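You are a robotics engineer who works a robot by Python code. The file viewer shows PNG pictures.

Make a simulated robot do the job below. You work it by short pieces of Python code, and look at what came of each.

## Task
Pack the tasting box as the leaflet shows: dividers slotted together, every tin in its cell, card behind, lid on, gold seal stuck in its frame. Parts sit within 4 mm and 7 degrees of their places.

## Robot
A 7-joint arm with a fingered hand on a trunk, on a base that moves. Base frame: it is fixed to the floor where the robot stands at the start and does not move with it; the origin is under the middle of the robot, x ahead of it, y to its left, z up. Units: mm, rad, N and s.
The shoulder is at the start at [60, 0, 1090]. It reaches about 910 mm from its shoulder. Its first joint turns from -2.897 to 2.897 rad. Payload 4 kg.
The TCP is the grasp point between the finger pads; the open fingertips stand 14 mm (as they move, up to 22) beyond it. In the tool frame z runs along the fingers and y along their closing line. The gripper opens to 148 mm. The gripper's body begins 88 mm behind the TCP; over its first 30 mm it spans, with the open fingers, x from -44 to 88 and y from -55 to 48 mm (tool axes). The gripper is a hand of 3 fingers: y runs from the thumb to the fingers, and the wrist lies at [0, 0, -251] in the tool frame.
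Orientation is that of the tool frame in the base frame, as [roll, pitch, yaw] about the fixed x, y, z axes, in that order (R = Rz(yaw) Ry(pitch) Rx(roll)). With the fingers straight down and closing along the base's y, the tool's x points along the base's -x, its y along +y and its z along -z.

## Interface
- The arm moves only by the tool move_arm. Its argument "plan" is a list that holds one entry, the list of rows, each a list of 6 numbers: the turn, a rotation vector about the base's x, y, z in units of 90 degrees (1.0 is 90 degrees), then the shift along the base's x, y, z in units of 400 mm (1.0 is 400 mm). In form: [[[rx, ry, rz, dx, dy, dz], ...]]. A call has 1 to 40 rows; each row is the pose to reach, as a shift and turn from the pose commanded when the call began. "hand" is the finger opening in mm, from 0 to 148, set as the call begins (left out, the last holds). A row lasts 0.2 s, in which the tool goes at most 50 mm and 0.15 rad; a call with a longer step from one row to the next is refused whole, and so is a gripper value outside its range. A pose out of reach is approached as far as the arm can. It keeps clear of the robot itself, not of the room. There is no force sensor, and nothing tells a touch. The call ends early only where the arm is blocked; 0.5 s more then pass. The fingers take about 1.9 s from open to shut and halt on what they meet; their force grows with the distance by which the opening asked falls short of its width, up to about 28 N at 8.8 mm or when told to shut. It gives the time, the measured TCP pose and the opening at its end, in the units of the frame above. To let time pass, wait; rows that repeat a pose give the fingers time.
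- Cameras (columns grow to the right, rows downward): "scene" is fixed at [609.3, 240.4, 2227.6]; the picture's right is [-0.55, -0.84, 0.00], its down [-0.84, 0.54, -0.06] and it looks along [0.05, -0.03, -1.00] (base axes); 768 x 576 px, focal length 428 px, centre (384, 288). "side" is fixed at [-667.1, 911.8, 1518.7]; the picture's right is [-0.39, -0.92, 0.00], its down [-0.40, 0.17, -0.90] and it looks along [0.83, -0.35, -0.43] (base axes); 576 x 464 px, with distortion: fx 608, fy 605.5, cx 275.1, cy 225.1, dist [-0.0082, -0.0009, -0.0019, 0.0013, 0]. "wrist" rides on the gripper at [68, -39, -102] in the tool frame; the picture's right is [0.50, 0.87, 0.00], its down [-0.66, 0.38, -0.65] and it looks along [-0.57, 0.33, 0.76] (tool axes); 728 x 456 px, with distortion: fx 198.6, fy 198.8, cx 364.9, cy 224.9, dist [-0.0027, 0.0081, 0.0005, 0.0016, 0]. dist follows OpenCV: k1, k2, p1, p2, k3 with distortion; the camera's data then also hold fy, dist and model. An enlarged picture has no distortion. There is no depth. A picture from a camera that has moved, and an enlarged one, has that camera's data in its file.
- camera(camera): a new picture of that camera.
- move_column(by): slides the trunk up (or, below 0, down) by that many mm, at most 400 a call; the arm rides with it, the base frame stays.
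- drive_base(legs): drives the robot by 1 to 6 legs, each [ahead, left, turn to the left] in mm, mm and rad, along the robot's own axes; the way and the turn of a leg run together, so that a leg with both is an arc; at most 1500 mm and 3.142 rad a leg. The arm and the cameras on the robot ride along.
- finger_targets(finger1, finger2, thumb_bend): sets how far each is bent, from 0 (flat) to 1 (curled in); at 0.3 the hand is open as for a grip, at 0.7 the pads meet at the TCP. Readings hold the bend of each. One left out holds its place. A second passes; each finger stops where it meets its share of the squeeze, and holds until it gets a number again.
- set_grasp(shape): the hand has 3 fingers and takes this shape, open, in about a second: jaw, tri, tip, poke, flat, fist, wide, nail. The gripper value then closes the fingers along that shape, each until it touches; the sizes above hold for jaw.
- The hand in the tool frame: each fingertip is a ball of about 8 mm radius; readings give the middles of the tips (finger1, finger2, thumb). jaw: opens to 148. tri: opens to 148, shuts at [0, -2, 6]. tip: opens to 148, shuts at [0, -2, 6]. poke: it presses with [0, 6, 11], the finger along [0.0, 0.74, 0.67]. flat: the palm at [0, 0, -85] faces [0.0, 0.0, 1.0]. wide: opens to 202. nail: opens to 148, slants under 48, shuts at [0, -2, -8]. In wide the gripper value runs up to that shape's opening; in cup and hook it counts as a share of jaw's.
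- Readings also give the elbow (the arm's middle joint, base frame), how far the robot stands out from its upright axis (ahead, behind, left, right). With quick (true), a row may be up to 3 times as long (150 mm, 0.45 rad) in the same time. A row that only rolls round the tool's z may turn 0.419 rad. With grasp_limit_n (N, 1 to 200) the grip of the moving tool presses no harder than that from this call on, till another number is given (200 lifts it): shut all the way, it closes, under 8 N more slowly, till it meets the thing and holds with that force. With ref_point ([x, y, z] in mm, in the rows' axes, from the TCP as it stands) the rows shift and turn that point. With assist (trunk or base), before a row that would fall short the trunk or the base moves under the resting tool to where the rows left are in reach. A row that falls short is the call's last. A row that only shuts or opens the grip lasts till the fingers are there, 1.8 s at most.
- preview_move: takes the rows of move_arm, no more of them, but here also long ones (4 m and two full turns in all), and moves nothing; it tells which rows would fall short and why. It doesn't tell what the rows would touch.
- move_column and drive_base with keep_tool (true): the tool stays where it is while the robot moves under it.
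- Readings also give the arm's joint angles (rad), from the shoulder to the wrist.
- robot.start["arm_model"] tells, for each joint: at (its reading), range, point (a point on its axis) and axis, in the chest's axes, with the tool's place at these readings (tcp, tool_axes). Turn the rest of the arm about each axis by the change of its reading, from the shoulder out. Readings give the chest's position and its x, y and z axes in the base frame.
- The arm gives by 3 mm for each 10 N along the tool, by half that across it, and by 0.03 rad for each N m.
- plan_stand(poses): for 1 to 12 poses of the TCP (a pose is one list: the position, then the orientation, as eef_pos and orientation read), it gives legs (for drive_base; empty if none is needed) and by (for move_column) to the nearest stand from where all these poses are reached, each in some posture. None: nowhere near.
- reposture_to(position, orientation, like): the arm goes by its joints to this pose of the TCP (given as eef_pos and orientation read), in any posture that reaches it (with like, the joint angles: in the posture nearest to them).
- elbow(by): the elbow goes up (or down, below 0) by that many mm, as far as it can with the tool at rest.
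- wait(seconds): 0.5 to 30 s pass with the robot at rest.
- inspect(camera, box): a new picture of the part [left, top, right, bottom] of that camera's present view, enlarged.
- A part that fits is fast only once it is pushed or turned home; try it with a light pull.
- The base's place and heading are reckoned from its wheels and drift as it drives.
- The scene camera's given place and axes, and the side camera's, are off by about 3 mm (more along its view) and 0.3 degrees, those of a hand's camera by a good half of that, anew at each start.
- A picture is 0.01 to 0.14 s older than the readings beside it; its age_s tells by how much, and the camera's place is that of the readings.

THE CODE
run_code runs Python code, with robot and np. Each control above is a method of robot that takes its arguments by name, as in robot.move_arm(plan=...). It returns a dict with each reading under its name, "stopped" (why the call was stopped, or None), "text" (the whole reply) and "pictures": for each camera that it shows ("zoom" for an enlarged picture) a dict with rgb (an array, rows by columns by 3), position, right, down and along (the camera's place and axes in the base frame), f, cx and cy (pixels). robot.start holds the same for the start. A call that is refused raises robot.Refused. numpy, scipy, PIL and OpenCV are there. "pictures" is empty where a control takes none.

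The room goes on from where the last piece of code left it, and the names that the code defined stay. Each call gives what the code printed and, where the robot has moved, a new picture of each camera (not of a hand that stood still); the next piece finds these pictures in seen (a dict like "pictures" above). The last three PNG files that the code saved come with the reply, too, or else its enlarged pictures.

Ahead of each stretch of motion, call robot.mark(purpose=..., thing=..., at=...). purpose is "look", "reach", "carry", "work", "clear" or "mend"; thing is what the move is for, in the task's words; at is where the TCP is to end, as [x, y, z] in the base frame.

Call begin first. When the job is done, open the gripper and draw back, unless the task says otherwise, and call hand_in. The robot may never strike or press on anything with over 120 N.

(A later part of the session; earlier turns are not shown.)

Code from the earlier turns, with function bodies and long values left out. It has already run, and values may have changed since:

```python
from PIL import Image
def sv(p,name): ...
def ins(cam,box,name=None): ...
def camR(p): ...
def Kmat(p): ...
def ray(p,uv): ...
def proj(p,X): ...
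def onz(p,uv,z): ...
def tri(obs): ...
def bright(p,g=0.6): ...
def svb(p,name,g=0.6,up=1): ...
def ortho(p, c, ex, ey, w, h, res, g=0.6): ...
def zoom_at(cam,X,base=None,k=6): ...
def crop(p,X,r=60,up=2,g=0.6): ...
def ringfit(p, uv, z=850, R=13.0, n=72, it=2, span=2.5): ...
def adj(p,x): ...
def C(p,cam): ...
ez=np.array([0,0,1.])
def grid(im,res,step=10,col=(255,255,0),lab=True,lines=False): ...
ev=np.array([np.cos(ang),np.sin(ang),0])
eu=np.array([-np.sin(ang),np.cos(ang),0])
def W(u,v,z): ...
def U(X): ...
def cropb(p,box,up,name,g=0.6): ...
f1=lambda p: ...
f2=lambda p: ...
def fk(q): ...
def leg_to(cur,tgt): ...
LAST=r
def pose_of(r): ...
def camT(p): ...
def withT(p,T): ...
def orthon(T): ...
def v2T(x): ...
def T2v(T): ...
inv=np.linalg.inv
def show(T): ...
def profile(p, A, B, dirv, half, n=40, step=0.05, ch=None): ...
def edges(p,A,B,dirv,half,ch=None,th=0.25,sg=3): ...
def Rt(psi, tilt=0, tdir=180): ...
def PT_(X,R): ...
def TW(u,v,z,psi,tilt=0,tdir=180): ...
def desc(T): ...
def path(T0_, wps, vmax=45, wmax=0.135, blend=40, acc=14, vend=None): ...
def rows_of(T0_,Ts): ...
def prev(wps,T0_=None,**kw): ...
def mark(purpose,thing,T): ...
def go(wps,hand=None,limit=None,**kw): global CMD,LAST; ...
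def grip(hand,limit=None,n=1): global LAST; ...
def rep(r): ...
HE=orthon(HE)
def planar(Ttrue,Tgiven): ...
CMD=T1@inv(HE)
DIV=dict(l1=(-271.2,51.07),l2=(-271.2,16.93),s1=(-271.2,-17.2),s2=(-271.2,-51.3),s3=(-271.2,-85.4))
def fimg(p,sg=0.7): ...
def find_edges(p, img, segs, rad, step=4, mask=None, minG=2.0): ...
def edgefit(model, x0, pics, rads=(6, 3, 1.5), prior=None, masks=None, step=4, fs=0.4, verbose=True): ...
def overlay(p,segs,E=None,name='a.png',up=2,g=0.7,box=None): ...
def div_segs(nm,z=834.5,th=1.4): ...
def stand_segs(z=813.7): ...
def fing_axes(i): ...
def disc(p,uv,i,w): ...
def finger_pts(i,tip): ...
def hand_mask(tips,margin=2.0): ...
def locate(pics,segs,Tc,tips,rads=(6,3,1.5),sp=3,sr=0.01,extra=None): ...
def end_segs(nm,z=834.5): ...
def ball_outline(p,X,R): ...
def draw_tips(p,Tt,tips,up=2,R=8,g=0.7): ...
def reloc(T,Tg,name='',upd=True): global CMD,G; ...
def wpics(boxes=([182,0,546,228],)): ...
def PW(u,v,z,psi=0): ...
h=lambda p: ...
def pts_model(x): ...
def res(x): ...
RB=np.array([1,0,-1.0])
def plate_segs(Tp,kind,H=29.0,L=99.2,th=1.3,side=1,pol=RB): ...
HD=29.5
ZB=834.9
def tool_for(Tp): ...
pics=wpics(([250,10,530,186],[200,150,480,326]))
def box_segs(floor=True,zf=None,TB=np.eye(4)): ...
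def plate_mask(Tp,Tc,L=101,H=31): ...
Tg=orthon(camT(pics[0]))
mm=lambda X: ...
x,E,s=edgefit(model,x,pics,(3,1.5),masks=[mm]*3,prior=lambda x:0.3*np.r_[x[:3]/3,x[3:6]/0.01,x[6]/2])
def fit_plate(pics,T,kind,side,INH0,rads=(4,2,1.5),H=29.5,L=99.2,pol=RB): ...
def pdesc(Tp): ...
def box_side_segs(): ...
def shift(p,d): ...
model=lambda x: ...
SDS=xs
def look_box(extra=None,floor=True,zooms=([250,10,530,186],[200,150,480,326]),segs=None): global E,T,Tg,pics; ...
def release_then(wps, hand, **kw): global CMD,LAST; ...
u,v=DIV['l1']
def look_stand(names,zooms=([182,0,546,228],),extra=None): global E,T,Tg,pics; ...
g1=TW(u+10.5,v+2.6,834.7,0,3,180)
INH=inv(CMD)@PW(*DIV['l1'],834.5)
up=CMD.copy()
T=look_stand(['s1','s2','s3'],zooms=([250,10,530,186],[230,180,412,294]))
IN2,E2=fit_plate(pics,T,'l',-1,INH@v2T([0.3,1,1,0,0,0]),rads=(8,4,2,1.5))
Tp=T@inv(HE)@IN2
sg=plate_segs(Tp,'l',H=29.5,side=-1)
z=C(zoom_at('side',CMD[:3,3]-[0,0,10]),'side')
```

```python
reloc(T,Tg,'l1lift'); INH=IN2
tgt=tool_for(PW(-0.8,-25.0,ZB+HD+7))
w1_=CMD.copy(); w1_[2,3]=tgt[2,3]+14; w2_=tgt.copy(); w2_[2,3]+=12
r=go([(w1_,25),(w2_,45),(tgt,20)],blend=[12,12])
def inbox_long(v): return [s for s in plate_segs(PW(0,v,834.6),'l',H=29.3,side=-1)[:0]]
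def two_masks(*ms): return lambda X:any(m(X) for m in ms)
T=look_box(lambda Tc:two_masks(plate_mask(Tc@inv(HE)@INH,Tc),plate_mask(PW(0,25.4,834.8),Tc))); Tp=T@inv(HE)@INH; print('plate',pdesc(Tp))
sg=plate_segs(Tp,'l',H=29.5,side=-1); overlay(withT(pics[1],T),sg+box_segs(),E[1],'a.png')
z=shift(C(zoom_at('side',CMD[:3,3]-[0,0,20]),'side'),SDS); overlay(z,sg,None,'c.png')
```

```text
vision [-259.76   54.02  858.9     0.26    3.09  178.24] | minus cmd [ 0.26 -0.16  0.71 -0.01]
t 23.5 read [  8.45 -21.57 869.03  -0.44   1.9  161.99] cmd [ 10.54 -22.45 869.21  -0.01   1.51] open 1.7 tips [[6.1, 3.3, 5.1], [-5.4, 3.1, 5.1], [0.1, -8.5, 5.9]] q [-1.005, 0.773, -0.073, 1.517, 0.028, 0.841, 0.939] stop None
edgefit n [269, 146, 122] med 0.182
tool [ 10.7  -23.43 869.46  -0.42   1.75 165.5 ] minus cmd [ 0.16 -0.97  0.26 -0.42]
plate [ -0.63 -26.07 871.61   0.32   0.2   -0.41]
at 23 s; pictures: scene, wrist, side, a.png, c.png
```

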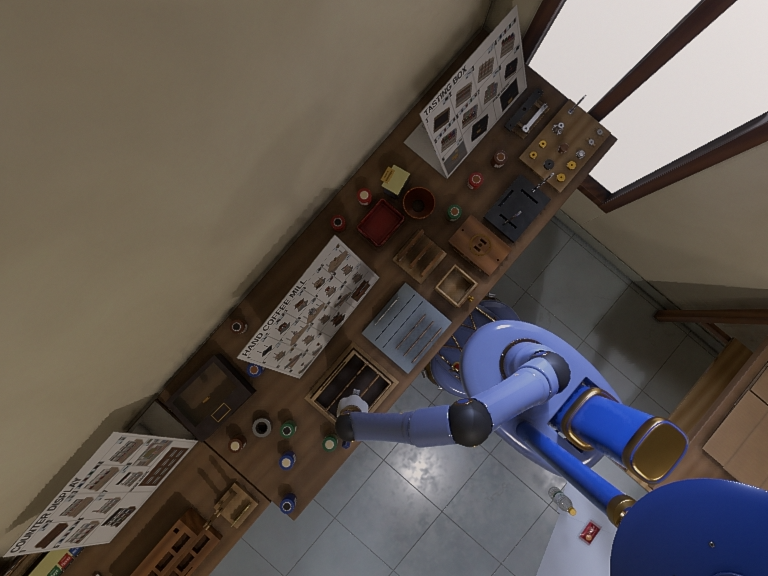

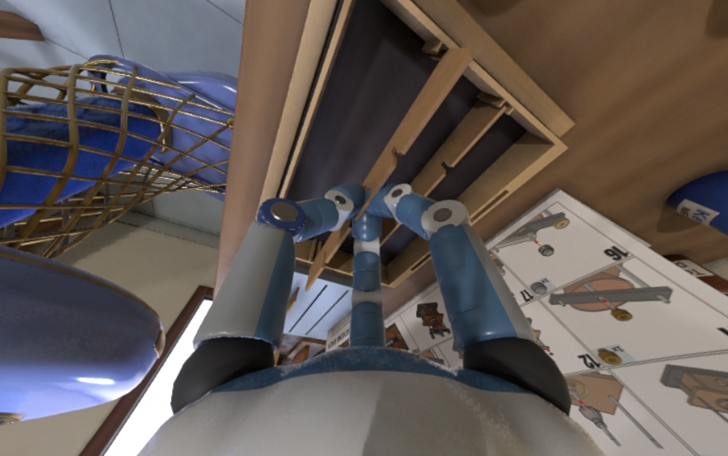

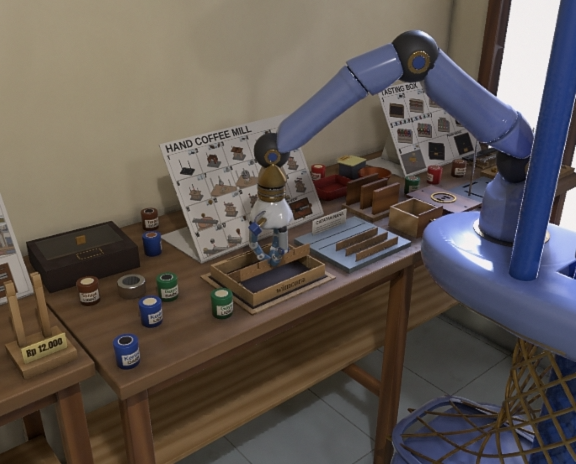

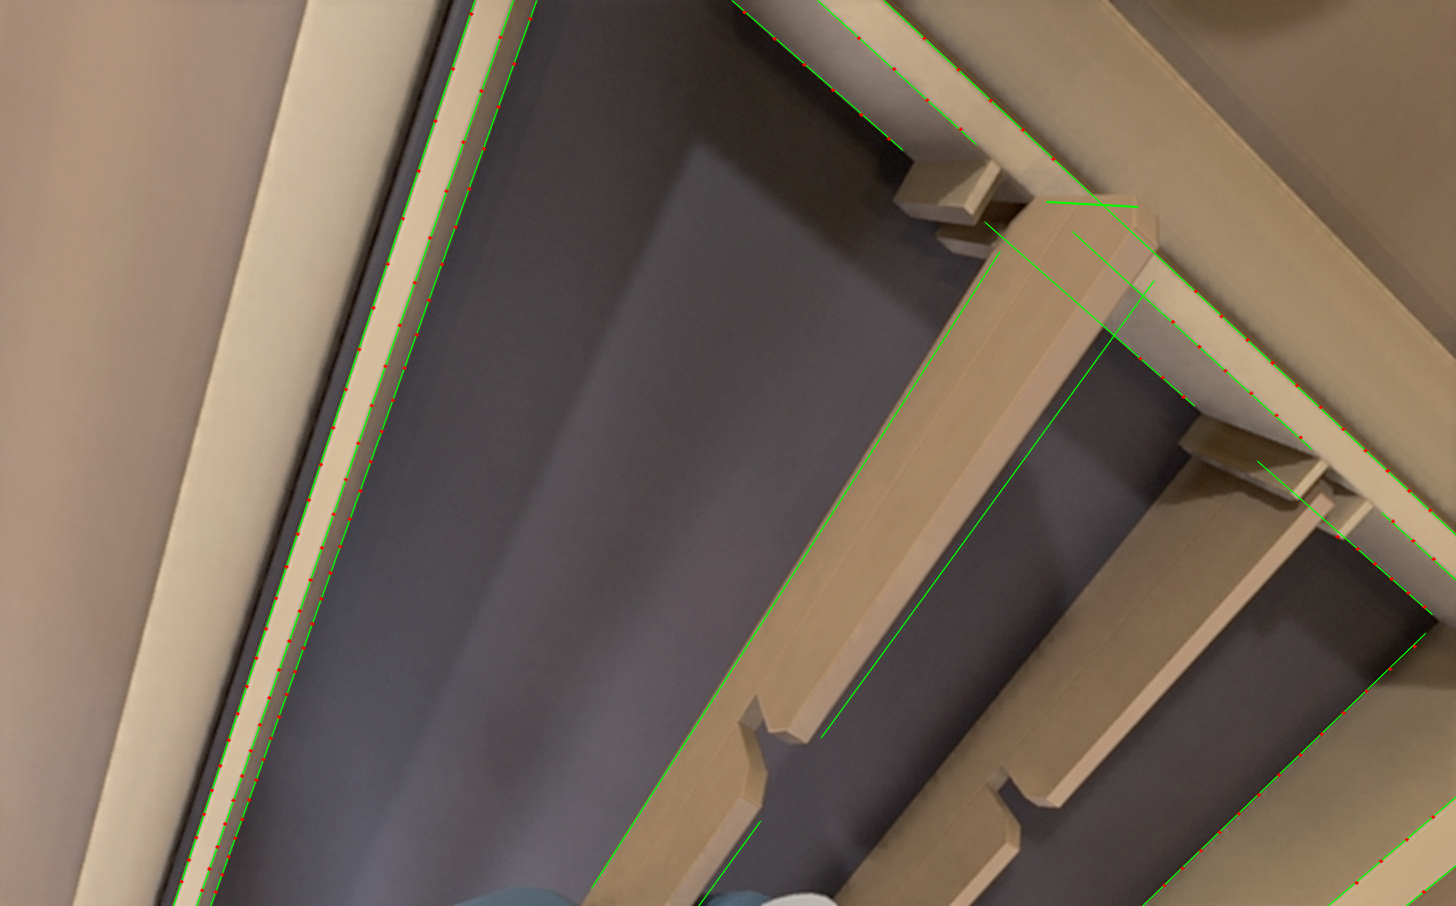

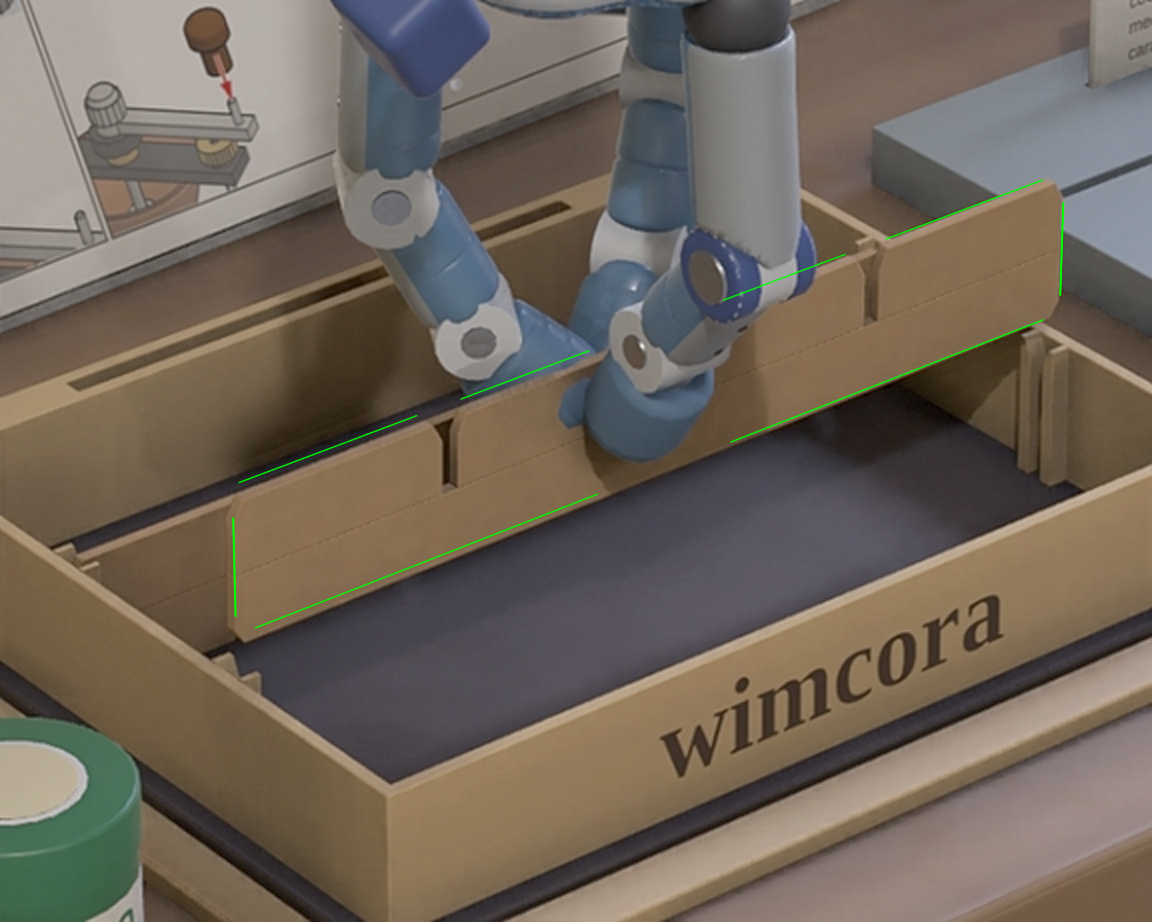

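```python
def occl_hand(Tt,tips,cam,margin=2.0):
    pts=[]
    for i in range(3):
        J=finger_pts(i,tips[i])
        for k in range(3):
            for t in np.linspace(0,1,12): pts.append(np.r_[J[k]+t*(J[k+1]-J[k]),(11.5,10.5,11.5)[k]+margin])
    pts=np.array(pts); c=pts[:,:3]@Tt[:3,:3].T+Tt[:3,3]-cam['position']; d=np.linalg.norm(c,axis=1); dirs=c/d[:,None]; cosr=np.sqrt(1-(pts[:,3]/d)**2)
    def m(X):
        x=X-cam['position']; n=np.linalg.norm(x); return bool(np.any((dirs@(x/n)>cosr)&(d-12<n)))
    return m
def fit_plate2(pics,T,zs,segf,INH0,rads=(7,4,2,1.5),pw=0.4):
    m=hand_mask(LAST['fingertips'])(T); Tt=T@inv(HE); Tp0=Tt@INH0
    cams_=[withT(p,T) for p in pics]+zs; masks=[m]*len(pics)+[occl_hand(Tt,LAST['fingertips'],z) for z in zs]
    model=lambda x:(cams_,segf(Tp0@v2T(x)))
    x,E,s=edgefit(model,np.zeros(6),pics+zs,rads,masks=masks,prior=lambda x:pw*x/np.array([1,1,1,0.1,0.02,0.02]))
    print('plate moved in hand',x[:3],np.degrees(x[3:])); return INH0@v2T(x),E
segl=lambda Tp:plate_segs(Tp,'l',H=29.5,side=-1,pol=None)
IN2,E2=fit_plate2(pics,T,[z],segl,INH@v2T([0,-0.8,-0.5,0,0,0])); Tp=T@inv(HE)@IN2; print('plate',pdesc(Tp))
sg=segl(Tp); overlay(withT(pics[1],T),sg,E2[1],'a.png'); overlay(withT(pics[2],T),sg,E2[2],'b.png'); overlay(z,sg,E2[3],'c.png')
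```

```text
edgefit n [90, 45, 52, 87] med 0.272
plate moved in hand [-0.56  0.87 -0.82] [ 0.66 -0.42  0.32]
plate [ -0.06 -25.98 870.29   0.97  -0.22  -0.1 ]
at 23 s; pictures: a.png, b.png, c.png
```

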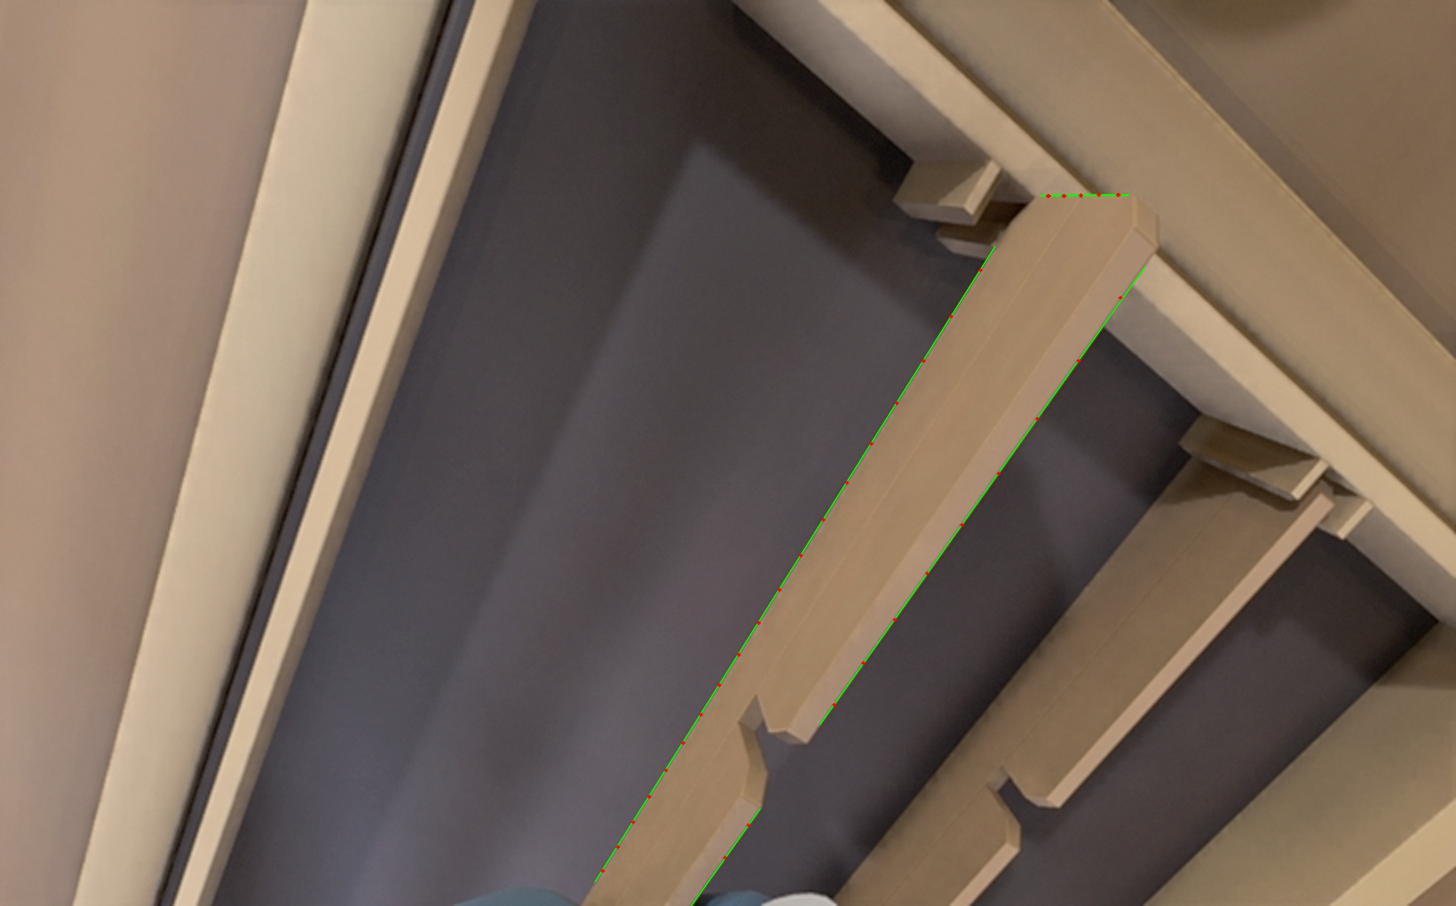

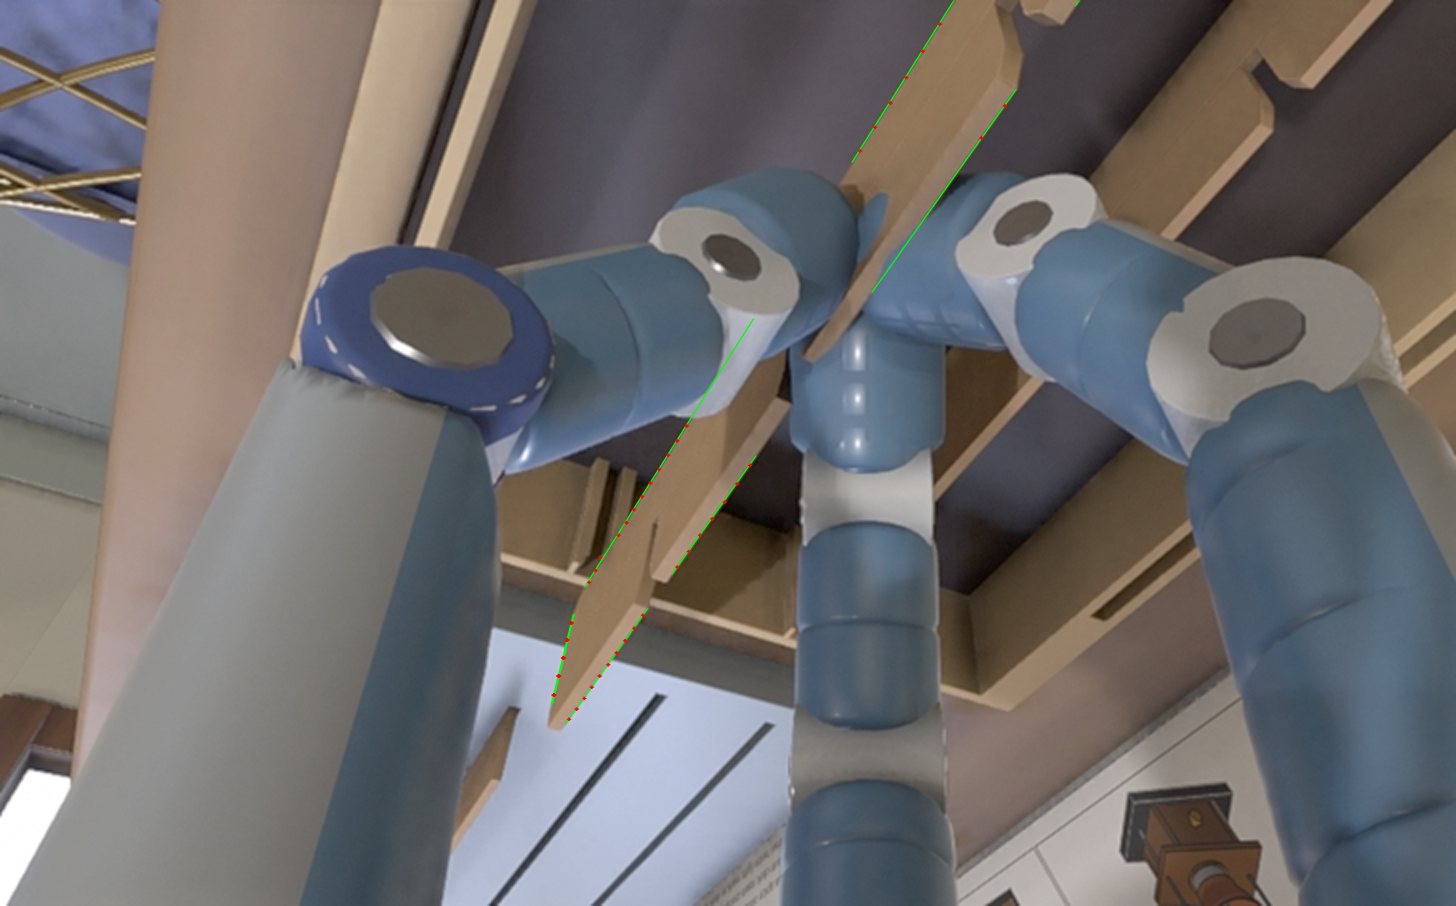

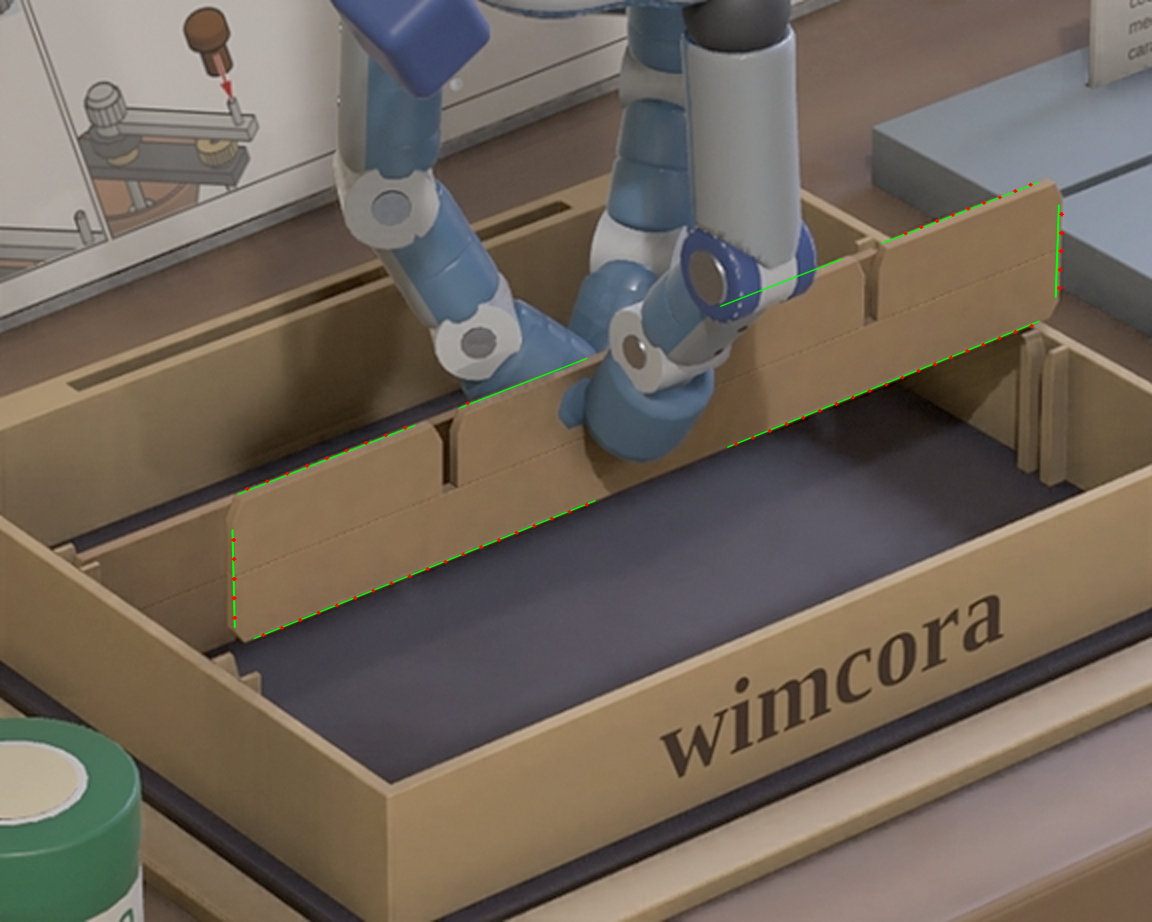

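```python
reloc(T,Tg,'l1hover2'); INH=IN2
t1=CMD.copy(); t1[:3,3]+=0.3*ev-14*ez
t=CMD.copy(); t[:3,3]+=0.4*ev+(832.8-870.3)*ez
r=go([(t1,6),(t,9)],blend=1)
T=look_box(lambda Tc:two_masks(plate_mask(Tc@inv(HE)@INH,Tc),plate_mask(PW(0,25.4,834.8),Tc))); Tp=T@inv(HE)@INH; print('plate',pdesc(Tp))
sg=plate_segs(PW(0,-25.4,834.8),'l',H=29.5,side=-1); overlay(withT(pics[1],T),sg,None,'a.png')
z=shift(C(zoom_at('side',CMD[:3,3]-[0,0,10]),'side'),SDS); overlay(z,sg,None,'c.png')
```

```text
vision [ 10.7  -23.43 869.46  -0.42   1.75 165.5 ] | minus cmd [ 0.16 -0.97  0.26 -0.42]
t 25.1 read [ 10.39 -22.33 834.87  -0.44   1.87 165.35] cmd [ 10.7  -23.03 831.96  -0.42   1.75] open 1.8 tips [[5.0, 3.3, 5.0], [-5.4, 3.1, 5.1], [0.1, -8.5, 5.9]] q [-1.0, 0.843, -0.068, 1.515, 0.031, 0.771, 0.935] stop None
edgefit n [281, 95, 121] med 0.211
tool [ 11.12 -22.23 832.82  -0.43   1.77 169.23] minus cmd [ 0.42  0.8   0.86 -0.  ]
plate [  0.35 -24.79 833.62   1.03  -0.12  -0.1 ]
at 25 s; pictures: scene, wrist, side, a.png, c.png
```

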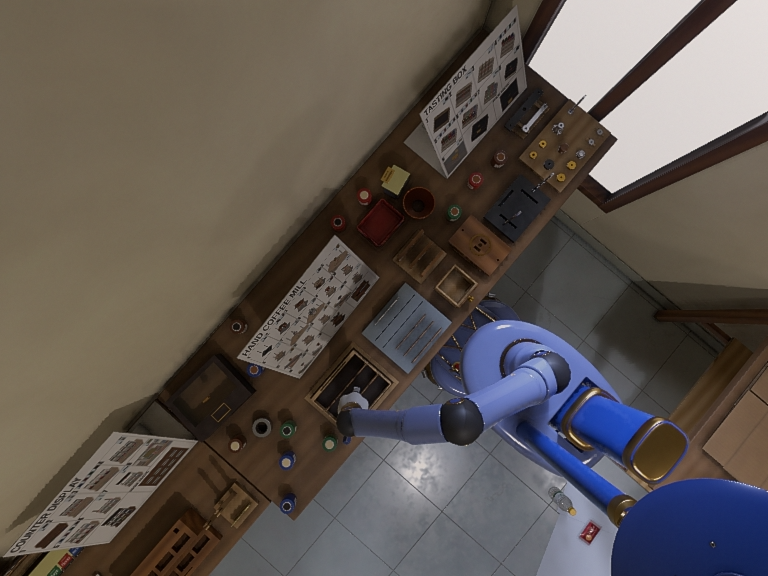

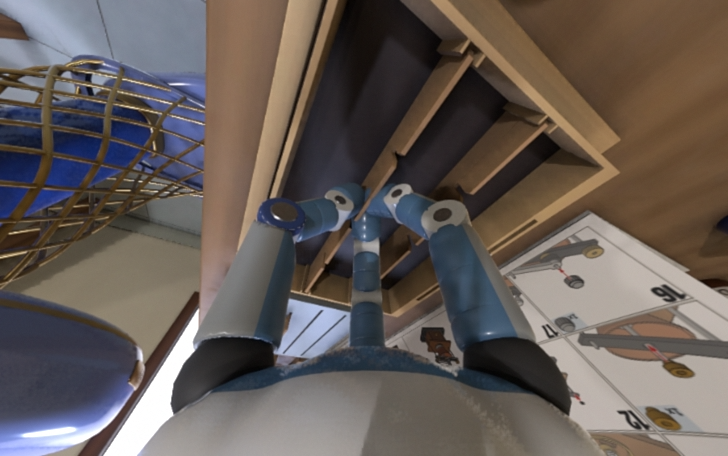

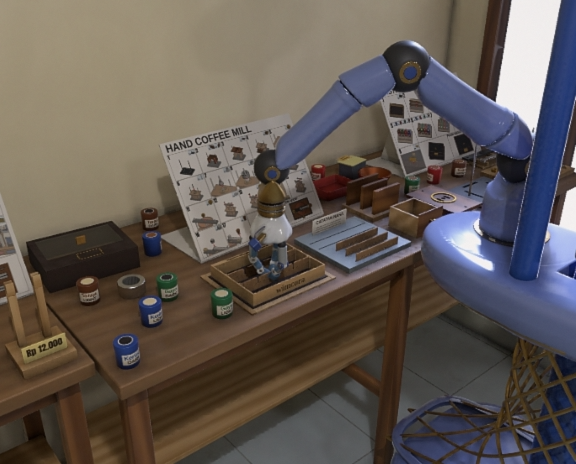

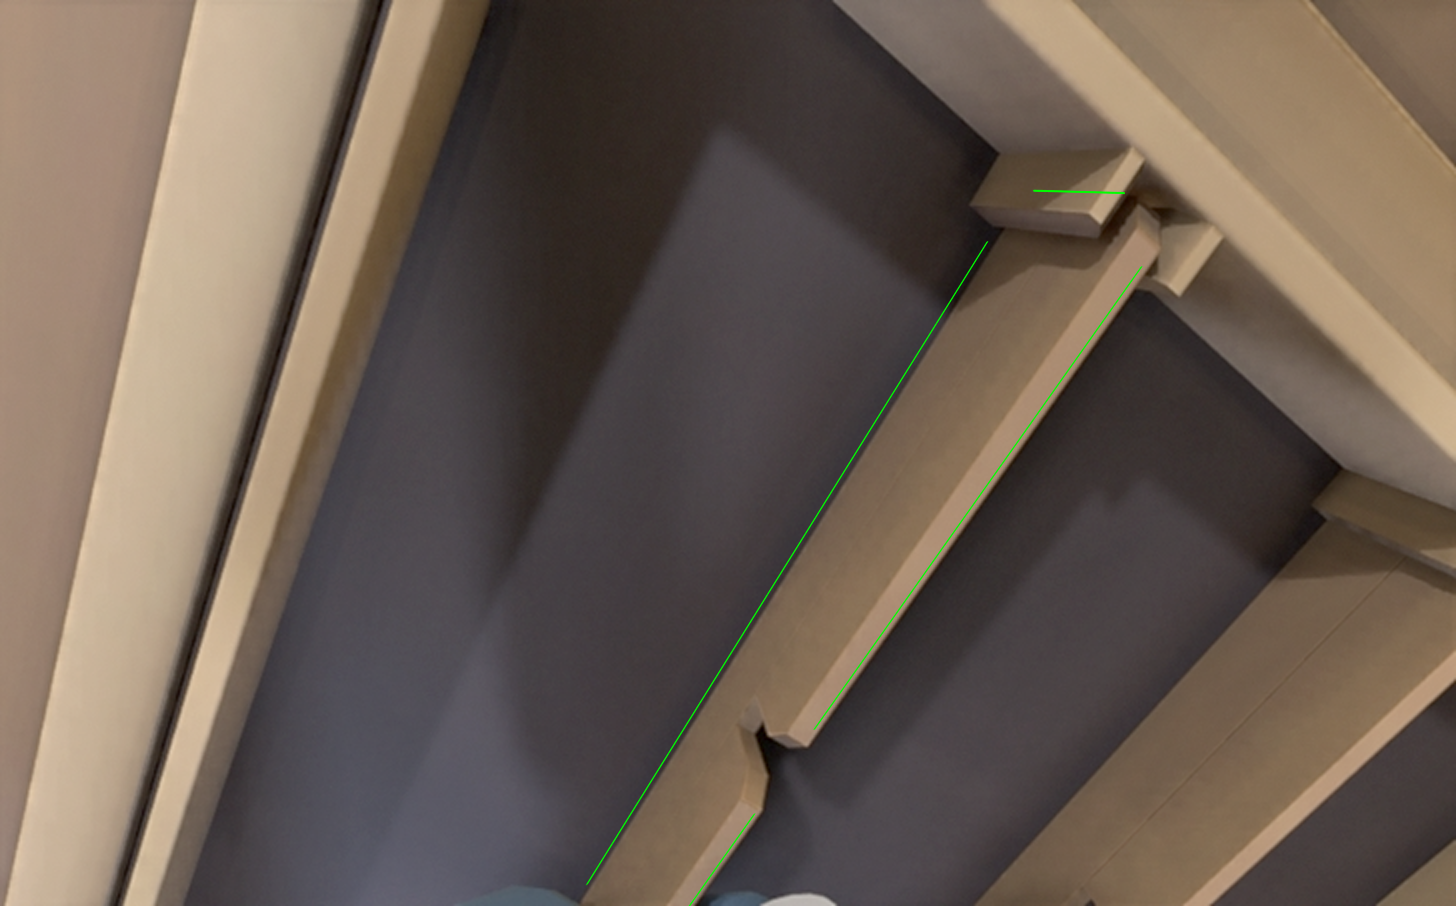

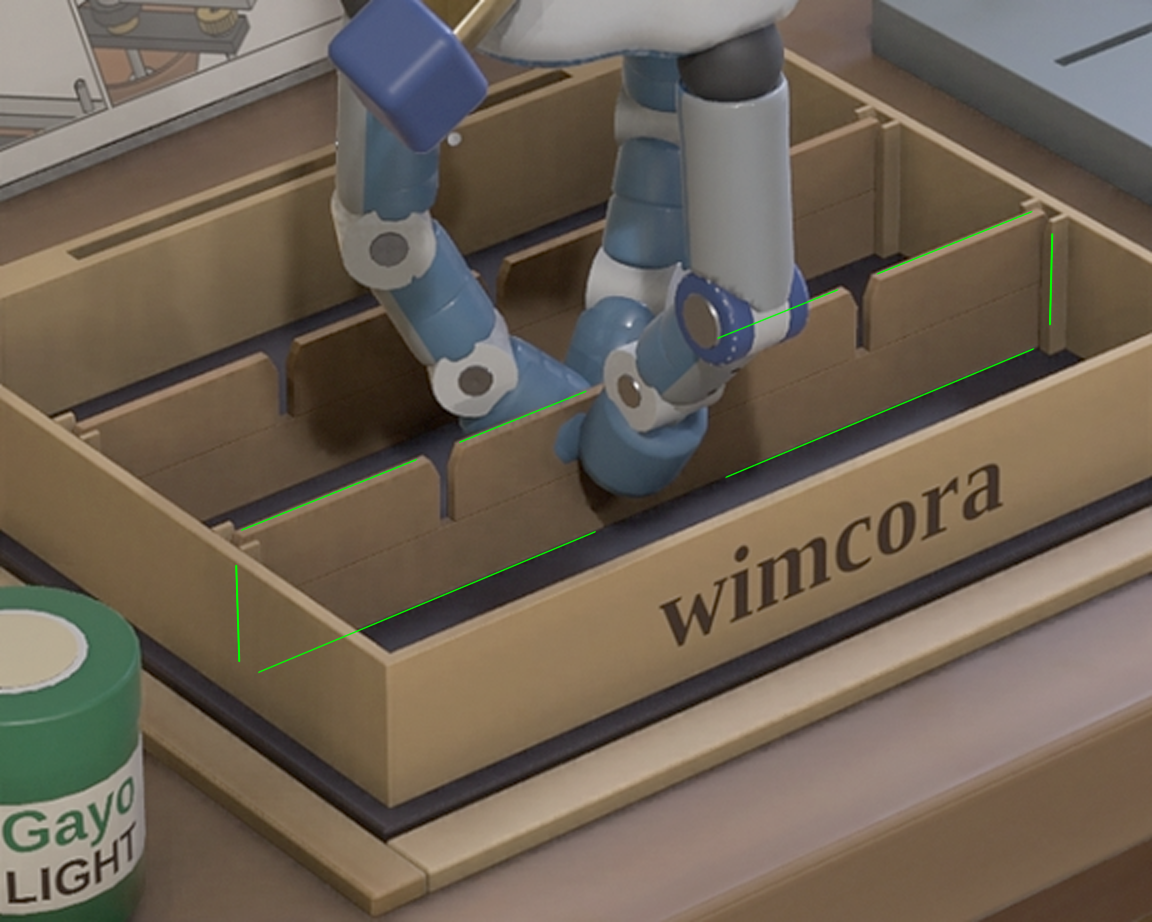

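```python
reloc(T,Tg,'l1seat',upd=False); CMD[:3,3]+=0.5*ev
mark('clear','long divider',TW(11,-22,865,0))
r=grip(20)
u,v=DIV['s1']; mark('reach','short divider',TW(u,v+2.8,835.8,0))
r=go([(TW(11,-22,872,0),30),(TW(u+1.5,v+2.8,876,0),45),(TW(u+1.5,v+2.8,860,0),20)],blend=[18,13])
T=look_stand(['s1','s2','s3'])
overlay(withT(pics[0],T),sum([div_segs(n) for n in ['s1','s2','s3']],[])+stand_segs(),E[0],'a.png',box=(120,0,600,320),up=3)
z=C(zoom_at('scene',W(0,0,835)),'scene'); Image.fromarray(grid(ortho(z,W(0,0,ZB),-eu,-ev,240,190,0.22),0.22)).save('b.png')
for v_ in (25.4,-25.4): print(v_,[edges(z,W(a_,v_,834.6),W(b_,v_,834.6),ev,4,th=0.5) for a_,b_ in ((90,60),(-60,-90))],[edges(z,W(u_,v_-0.7,834.6),W(u_,v_+0.7,834.6),eu,6,th=0.3) for u_ in (50.85,0,-50.85)])
```

```text
vision [ 11.12 -22.23 832.82  -0.43   1.77 169.23] | minus cmd [ 0.42  0.8   0.86 -0.  ]
t 26.2 read [  9.68 -22.32 829.12  -0.44   1.87 165.35] cmd [ 10.7  -22.53 831.96  -0.42   1.75] open 21.8 tips [[16.4, 8.4, 4.7], [-16.4, 8.3, 4.8], [0.1, -18.8, 5.7]] q [-1.0, 0.848, -0.068, 1.517, 0.031, 0.766, 0.937] stop None
t 28.8 read [-271.05  -15.88  858.92    0.01    0.07   59.36] cmd [-269.7  -14.4  860.     0.     0. ] open 19.7 tips [[15.6, 9.6, 6.1], [-16.2, 9.2, 5.7], [-0.1, -18.0, 6.0]] q [-0.49, 0.431, -0.061, 2.231, 0.054, 0.48, 0.386] stop None
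edgefit n [256, 188] med 0.24
tool [-269.85  -14.02  859.47   -0.      0.08  167.77] minus cmd [-0.15  0.38 -0.53 -0.  ]
25.4 [[(-1.9, 115), (0.7, -96)], [(-2.0, 109), (0.6, -94)]] [[(-3.4, -44), (-2.3, -24), (-1.05, -20), (4.25, 49)], [(-3.25, -44), (-2.0, -34), (-0.4, -24), (2.3, 19), (4.3, 57)], [(-3.1, -56), (0.2, -21), (4.45, 35)]]
-25.4 [[(-1.1, 116), (1.55, -103)], [(-1.2, 84), (1.4, -81)]] [[(-4.0, -67), (-2.75, -46), (3.6, 56)], [(-3.8, -49), (-2.4, -39), (1.2, 17), (3.85, 52)], [(-3.9, -21), (-2.15, -56), (3.9, 72)]]
at 29 s; pictures: scene, wrist, side, a.png, b.png
```

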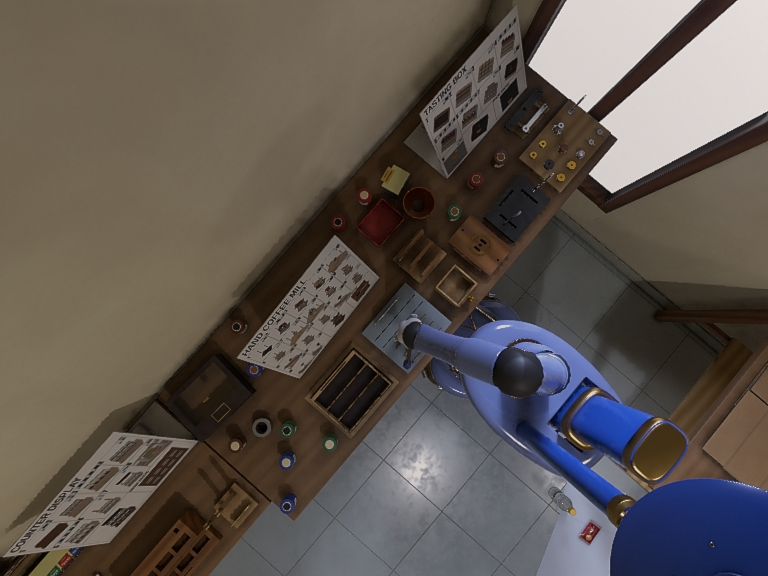

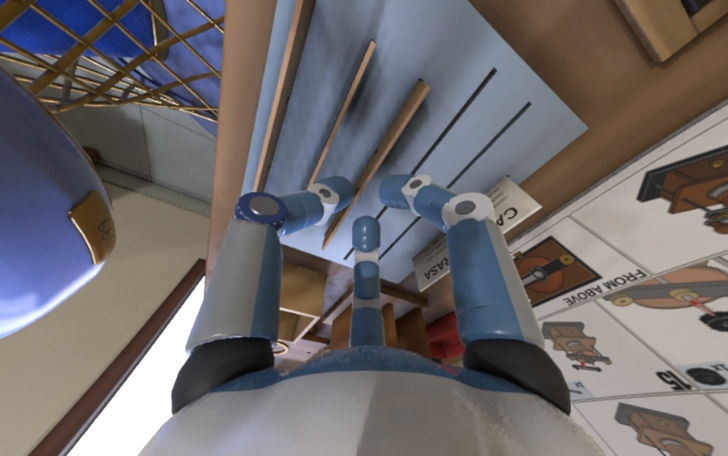

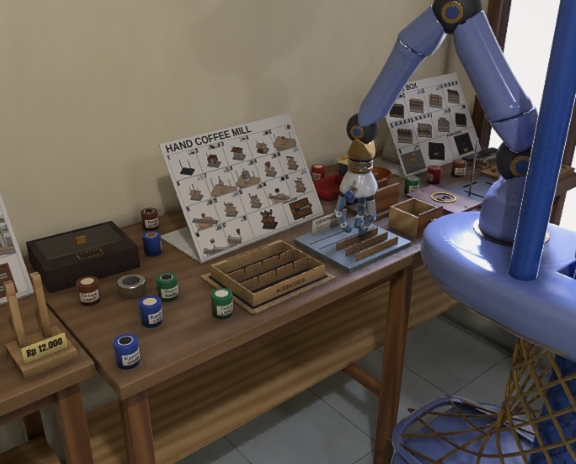

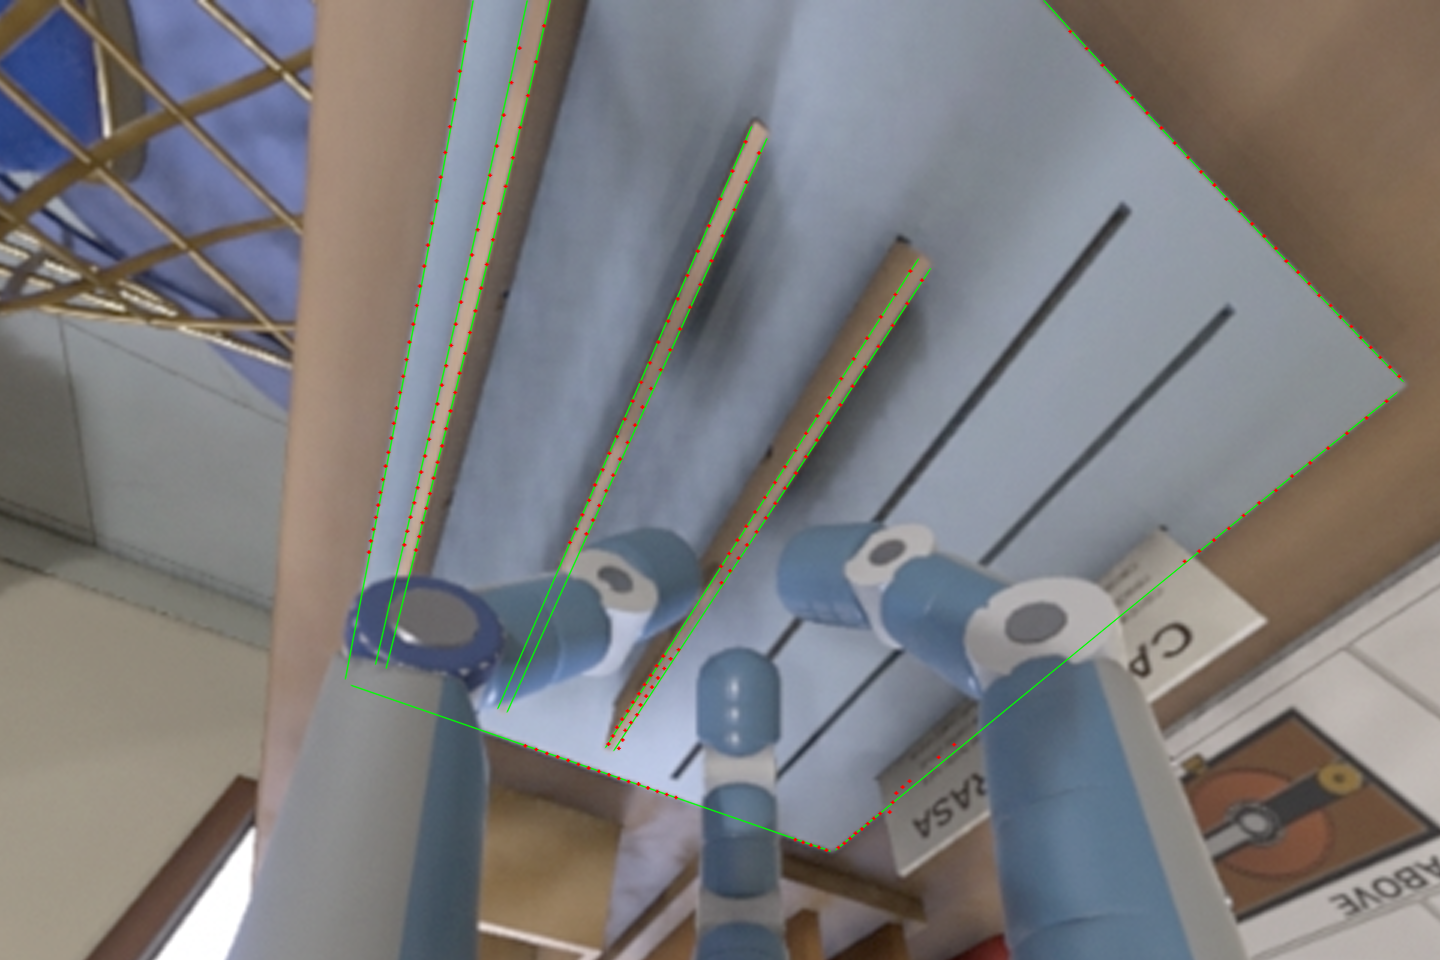

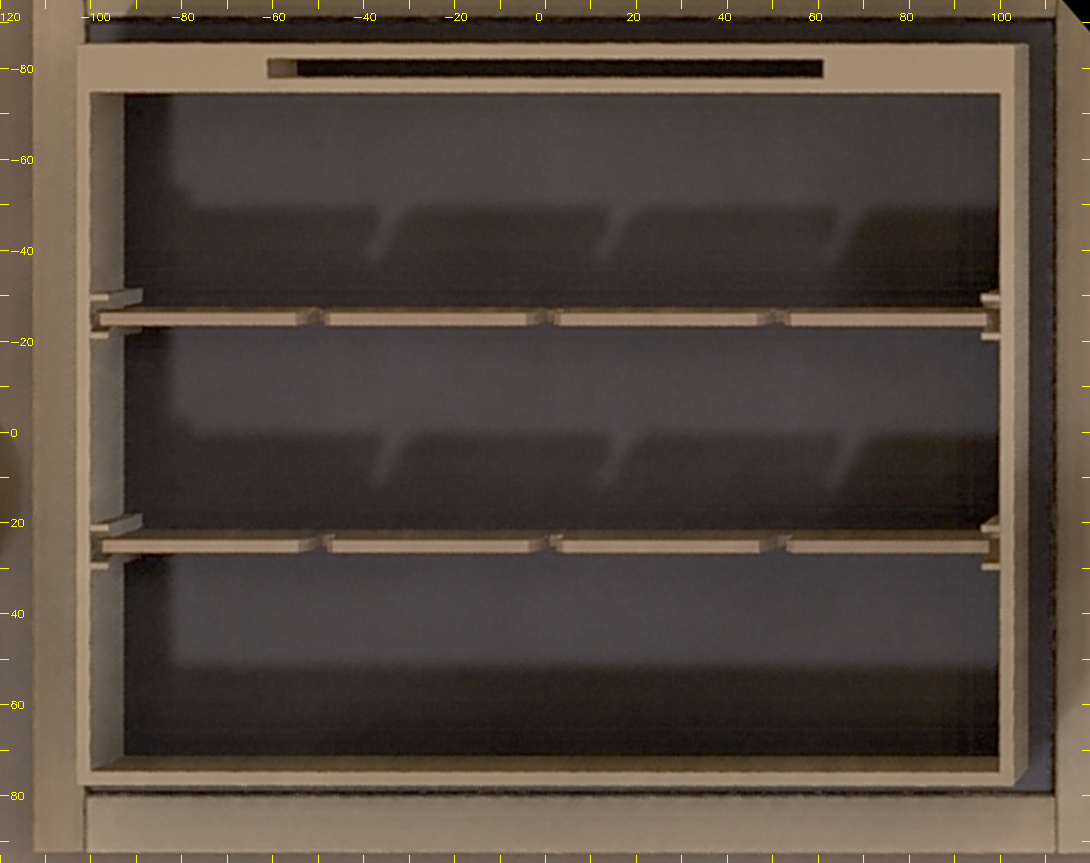

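```python
def short_segs(Tp,H=29.5,L=74.1,th=1.3,side=-1,pol=None,top_side=None):
    f=lambda x,y,z:Tp[:3,:3]@np.array([x,y,z])+Tp[:3,3]; X_,Y_,Z_=Tp[:3,0],Tp[:3,1],Tp[:3,2]; y=side*th
    pp=lambda d:None if pol is None else (d,pol)
    S=[(f(-73,-y,0),f(-12,-y,0),pp(side*Y_)),(f(12,-y,0),f(73,-y,0),pp(side*Y_))]
    for a_,b_ in ((-70,-31),(-20,20),(31,70)): S.append((f(a_,y,-H),f(b_,y,-H),pp(Z_)))
    S+=[(f(s_*L,y,-1),f(s_*L,y,-H+4),pp(-s_*X_)) for s_ in (1,-1)]*3
    return S
def pick_short(nm,rest):
    global INH,T,IN2,E2
    u,v=DIV[nm]; reloc(T,Tg,nm+'hover')
    g=TW(u,v+2.6,835.6,0)
    go([(TW(u,v+2.6,850,0),12),(g,9)],blend=4)
    T=look_stand(rest+[nm]); reloc(T,Tg,nm+'pre'); INH=inv(CMD)@PW(u,v,834.5)
    grip(0,limit=200)
    mark('carry','short divider',TW(0,0,840,90))
    up=CMD.copy(); up[2,3]+=24; go([(up,11)])
    T=look_stand(rest,zooms=([250,10,530,186],[230,180,412,294]))
    z=C(zoom_at('side',CMD[:3,3]-[0,0,10]),'side')
    IN2,E2=fit_plate2(pics,T,[],lambda Tp:short_segs(Tp,pol=RB),INH@v2T([0.3,1,1,0,0,0]),rads=(8,4,2,1.5)); Tp=T@inv(HE)@IN2; print('plate',pdesc(Tp))
    sg=short_segs(Tp); overlay(withT(pics[1],T),sg,E2[1],'a.png'); overlay(withT(pics[2],T),sg,E2[2],'b.png'); overlay(z,sg,None,'c.png')
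pick_short('s1',['s2','s3'])
```

```text
vision [-269.85  -14.02  859.47   -0.      0.08  167.77] | minus cmd [-0.15  0.38 -0.53 -0.  ]
t 29.9 read [-272.43  -15.38  834.1     0.01    0.12   73.5 ] cmd [-271.2  -14.6  835.6    0.     0. ] open 19.7 tips [[15.6, 9.6, 6.1], [-16.2, 9.2, 5.7], [-0.1, -18.0, 6.0]] q [-0.48, 0.496, -0.054, 2.236, 0.061, 0.41, 0.375] stop None
edgefit n [239, 142] med 0.245
tool [-271.57  -14.13  835.65    0.      0.14  151.14] minus cmd [-0.37  0.47  0.05  0.  ]
vision [-271.57  -14.13  835.65    0.      0.14  151.14] | minus cmd [-0.37  0.47  0.05  0.  ]
t 31.3 read [-272.7   -14.9   836.39    0.01    0.07   59.36] cmd [-271.57  -14.13  835.65    0.      0.14] open 1.7 tips [[4.4, 3.7, 4.8], [-5.4, 4.2, 4.8], [-0.2, -9.1, 4.6]] q [-0.48, 0.496, -0.054, 2.236, 0.061, 0.41, 0.375] stop None
t 32.3 read [-272.51  -15.57  859.69    0.01    0.07  120.66] cmd [-271.57  -14.13  859.65    0.      0.14] open 1.7 tips [[4.4, 3.7, 4.8], [-5.4, 4.2, 4.8], [-0.2, -9.1, 4.6]] q [-0.489, 0.429, -0.061, 2.234, 0.054, 0.48, 0.384] stop None
edgefit n [203, 121, 34] med 0.222
tool [-270.94  -14.43  859.91   -0.04    0.17  154.13] minus cmd [ 0.63 -0.31  0.26 -0.05]
edgefit n [77, 43, 35] med 0.127
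plate moved in hand [-0.   -0.46  0.07] [0.59 0.34 0.08]
plate [-270.86  -16.96  859.83    0.62    0.33    0.04]
at 32 s; pictures: scene, wrist, side, a.png, b.png, c.png
```

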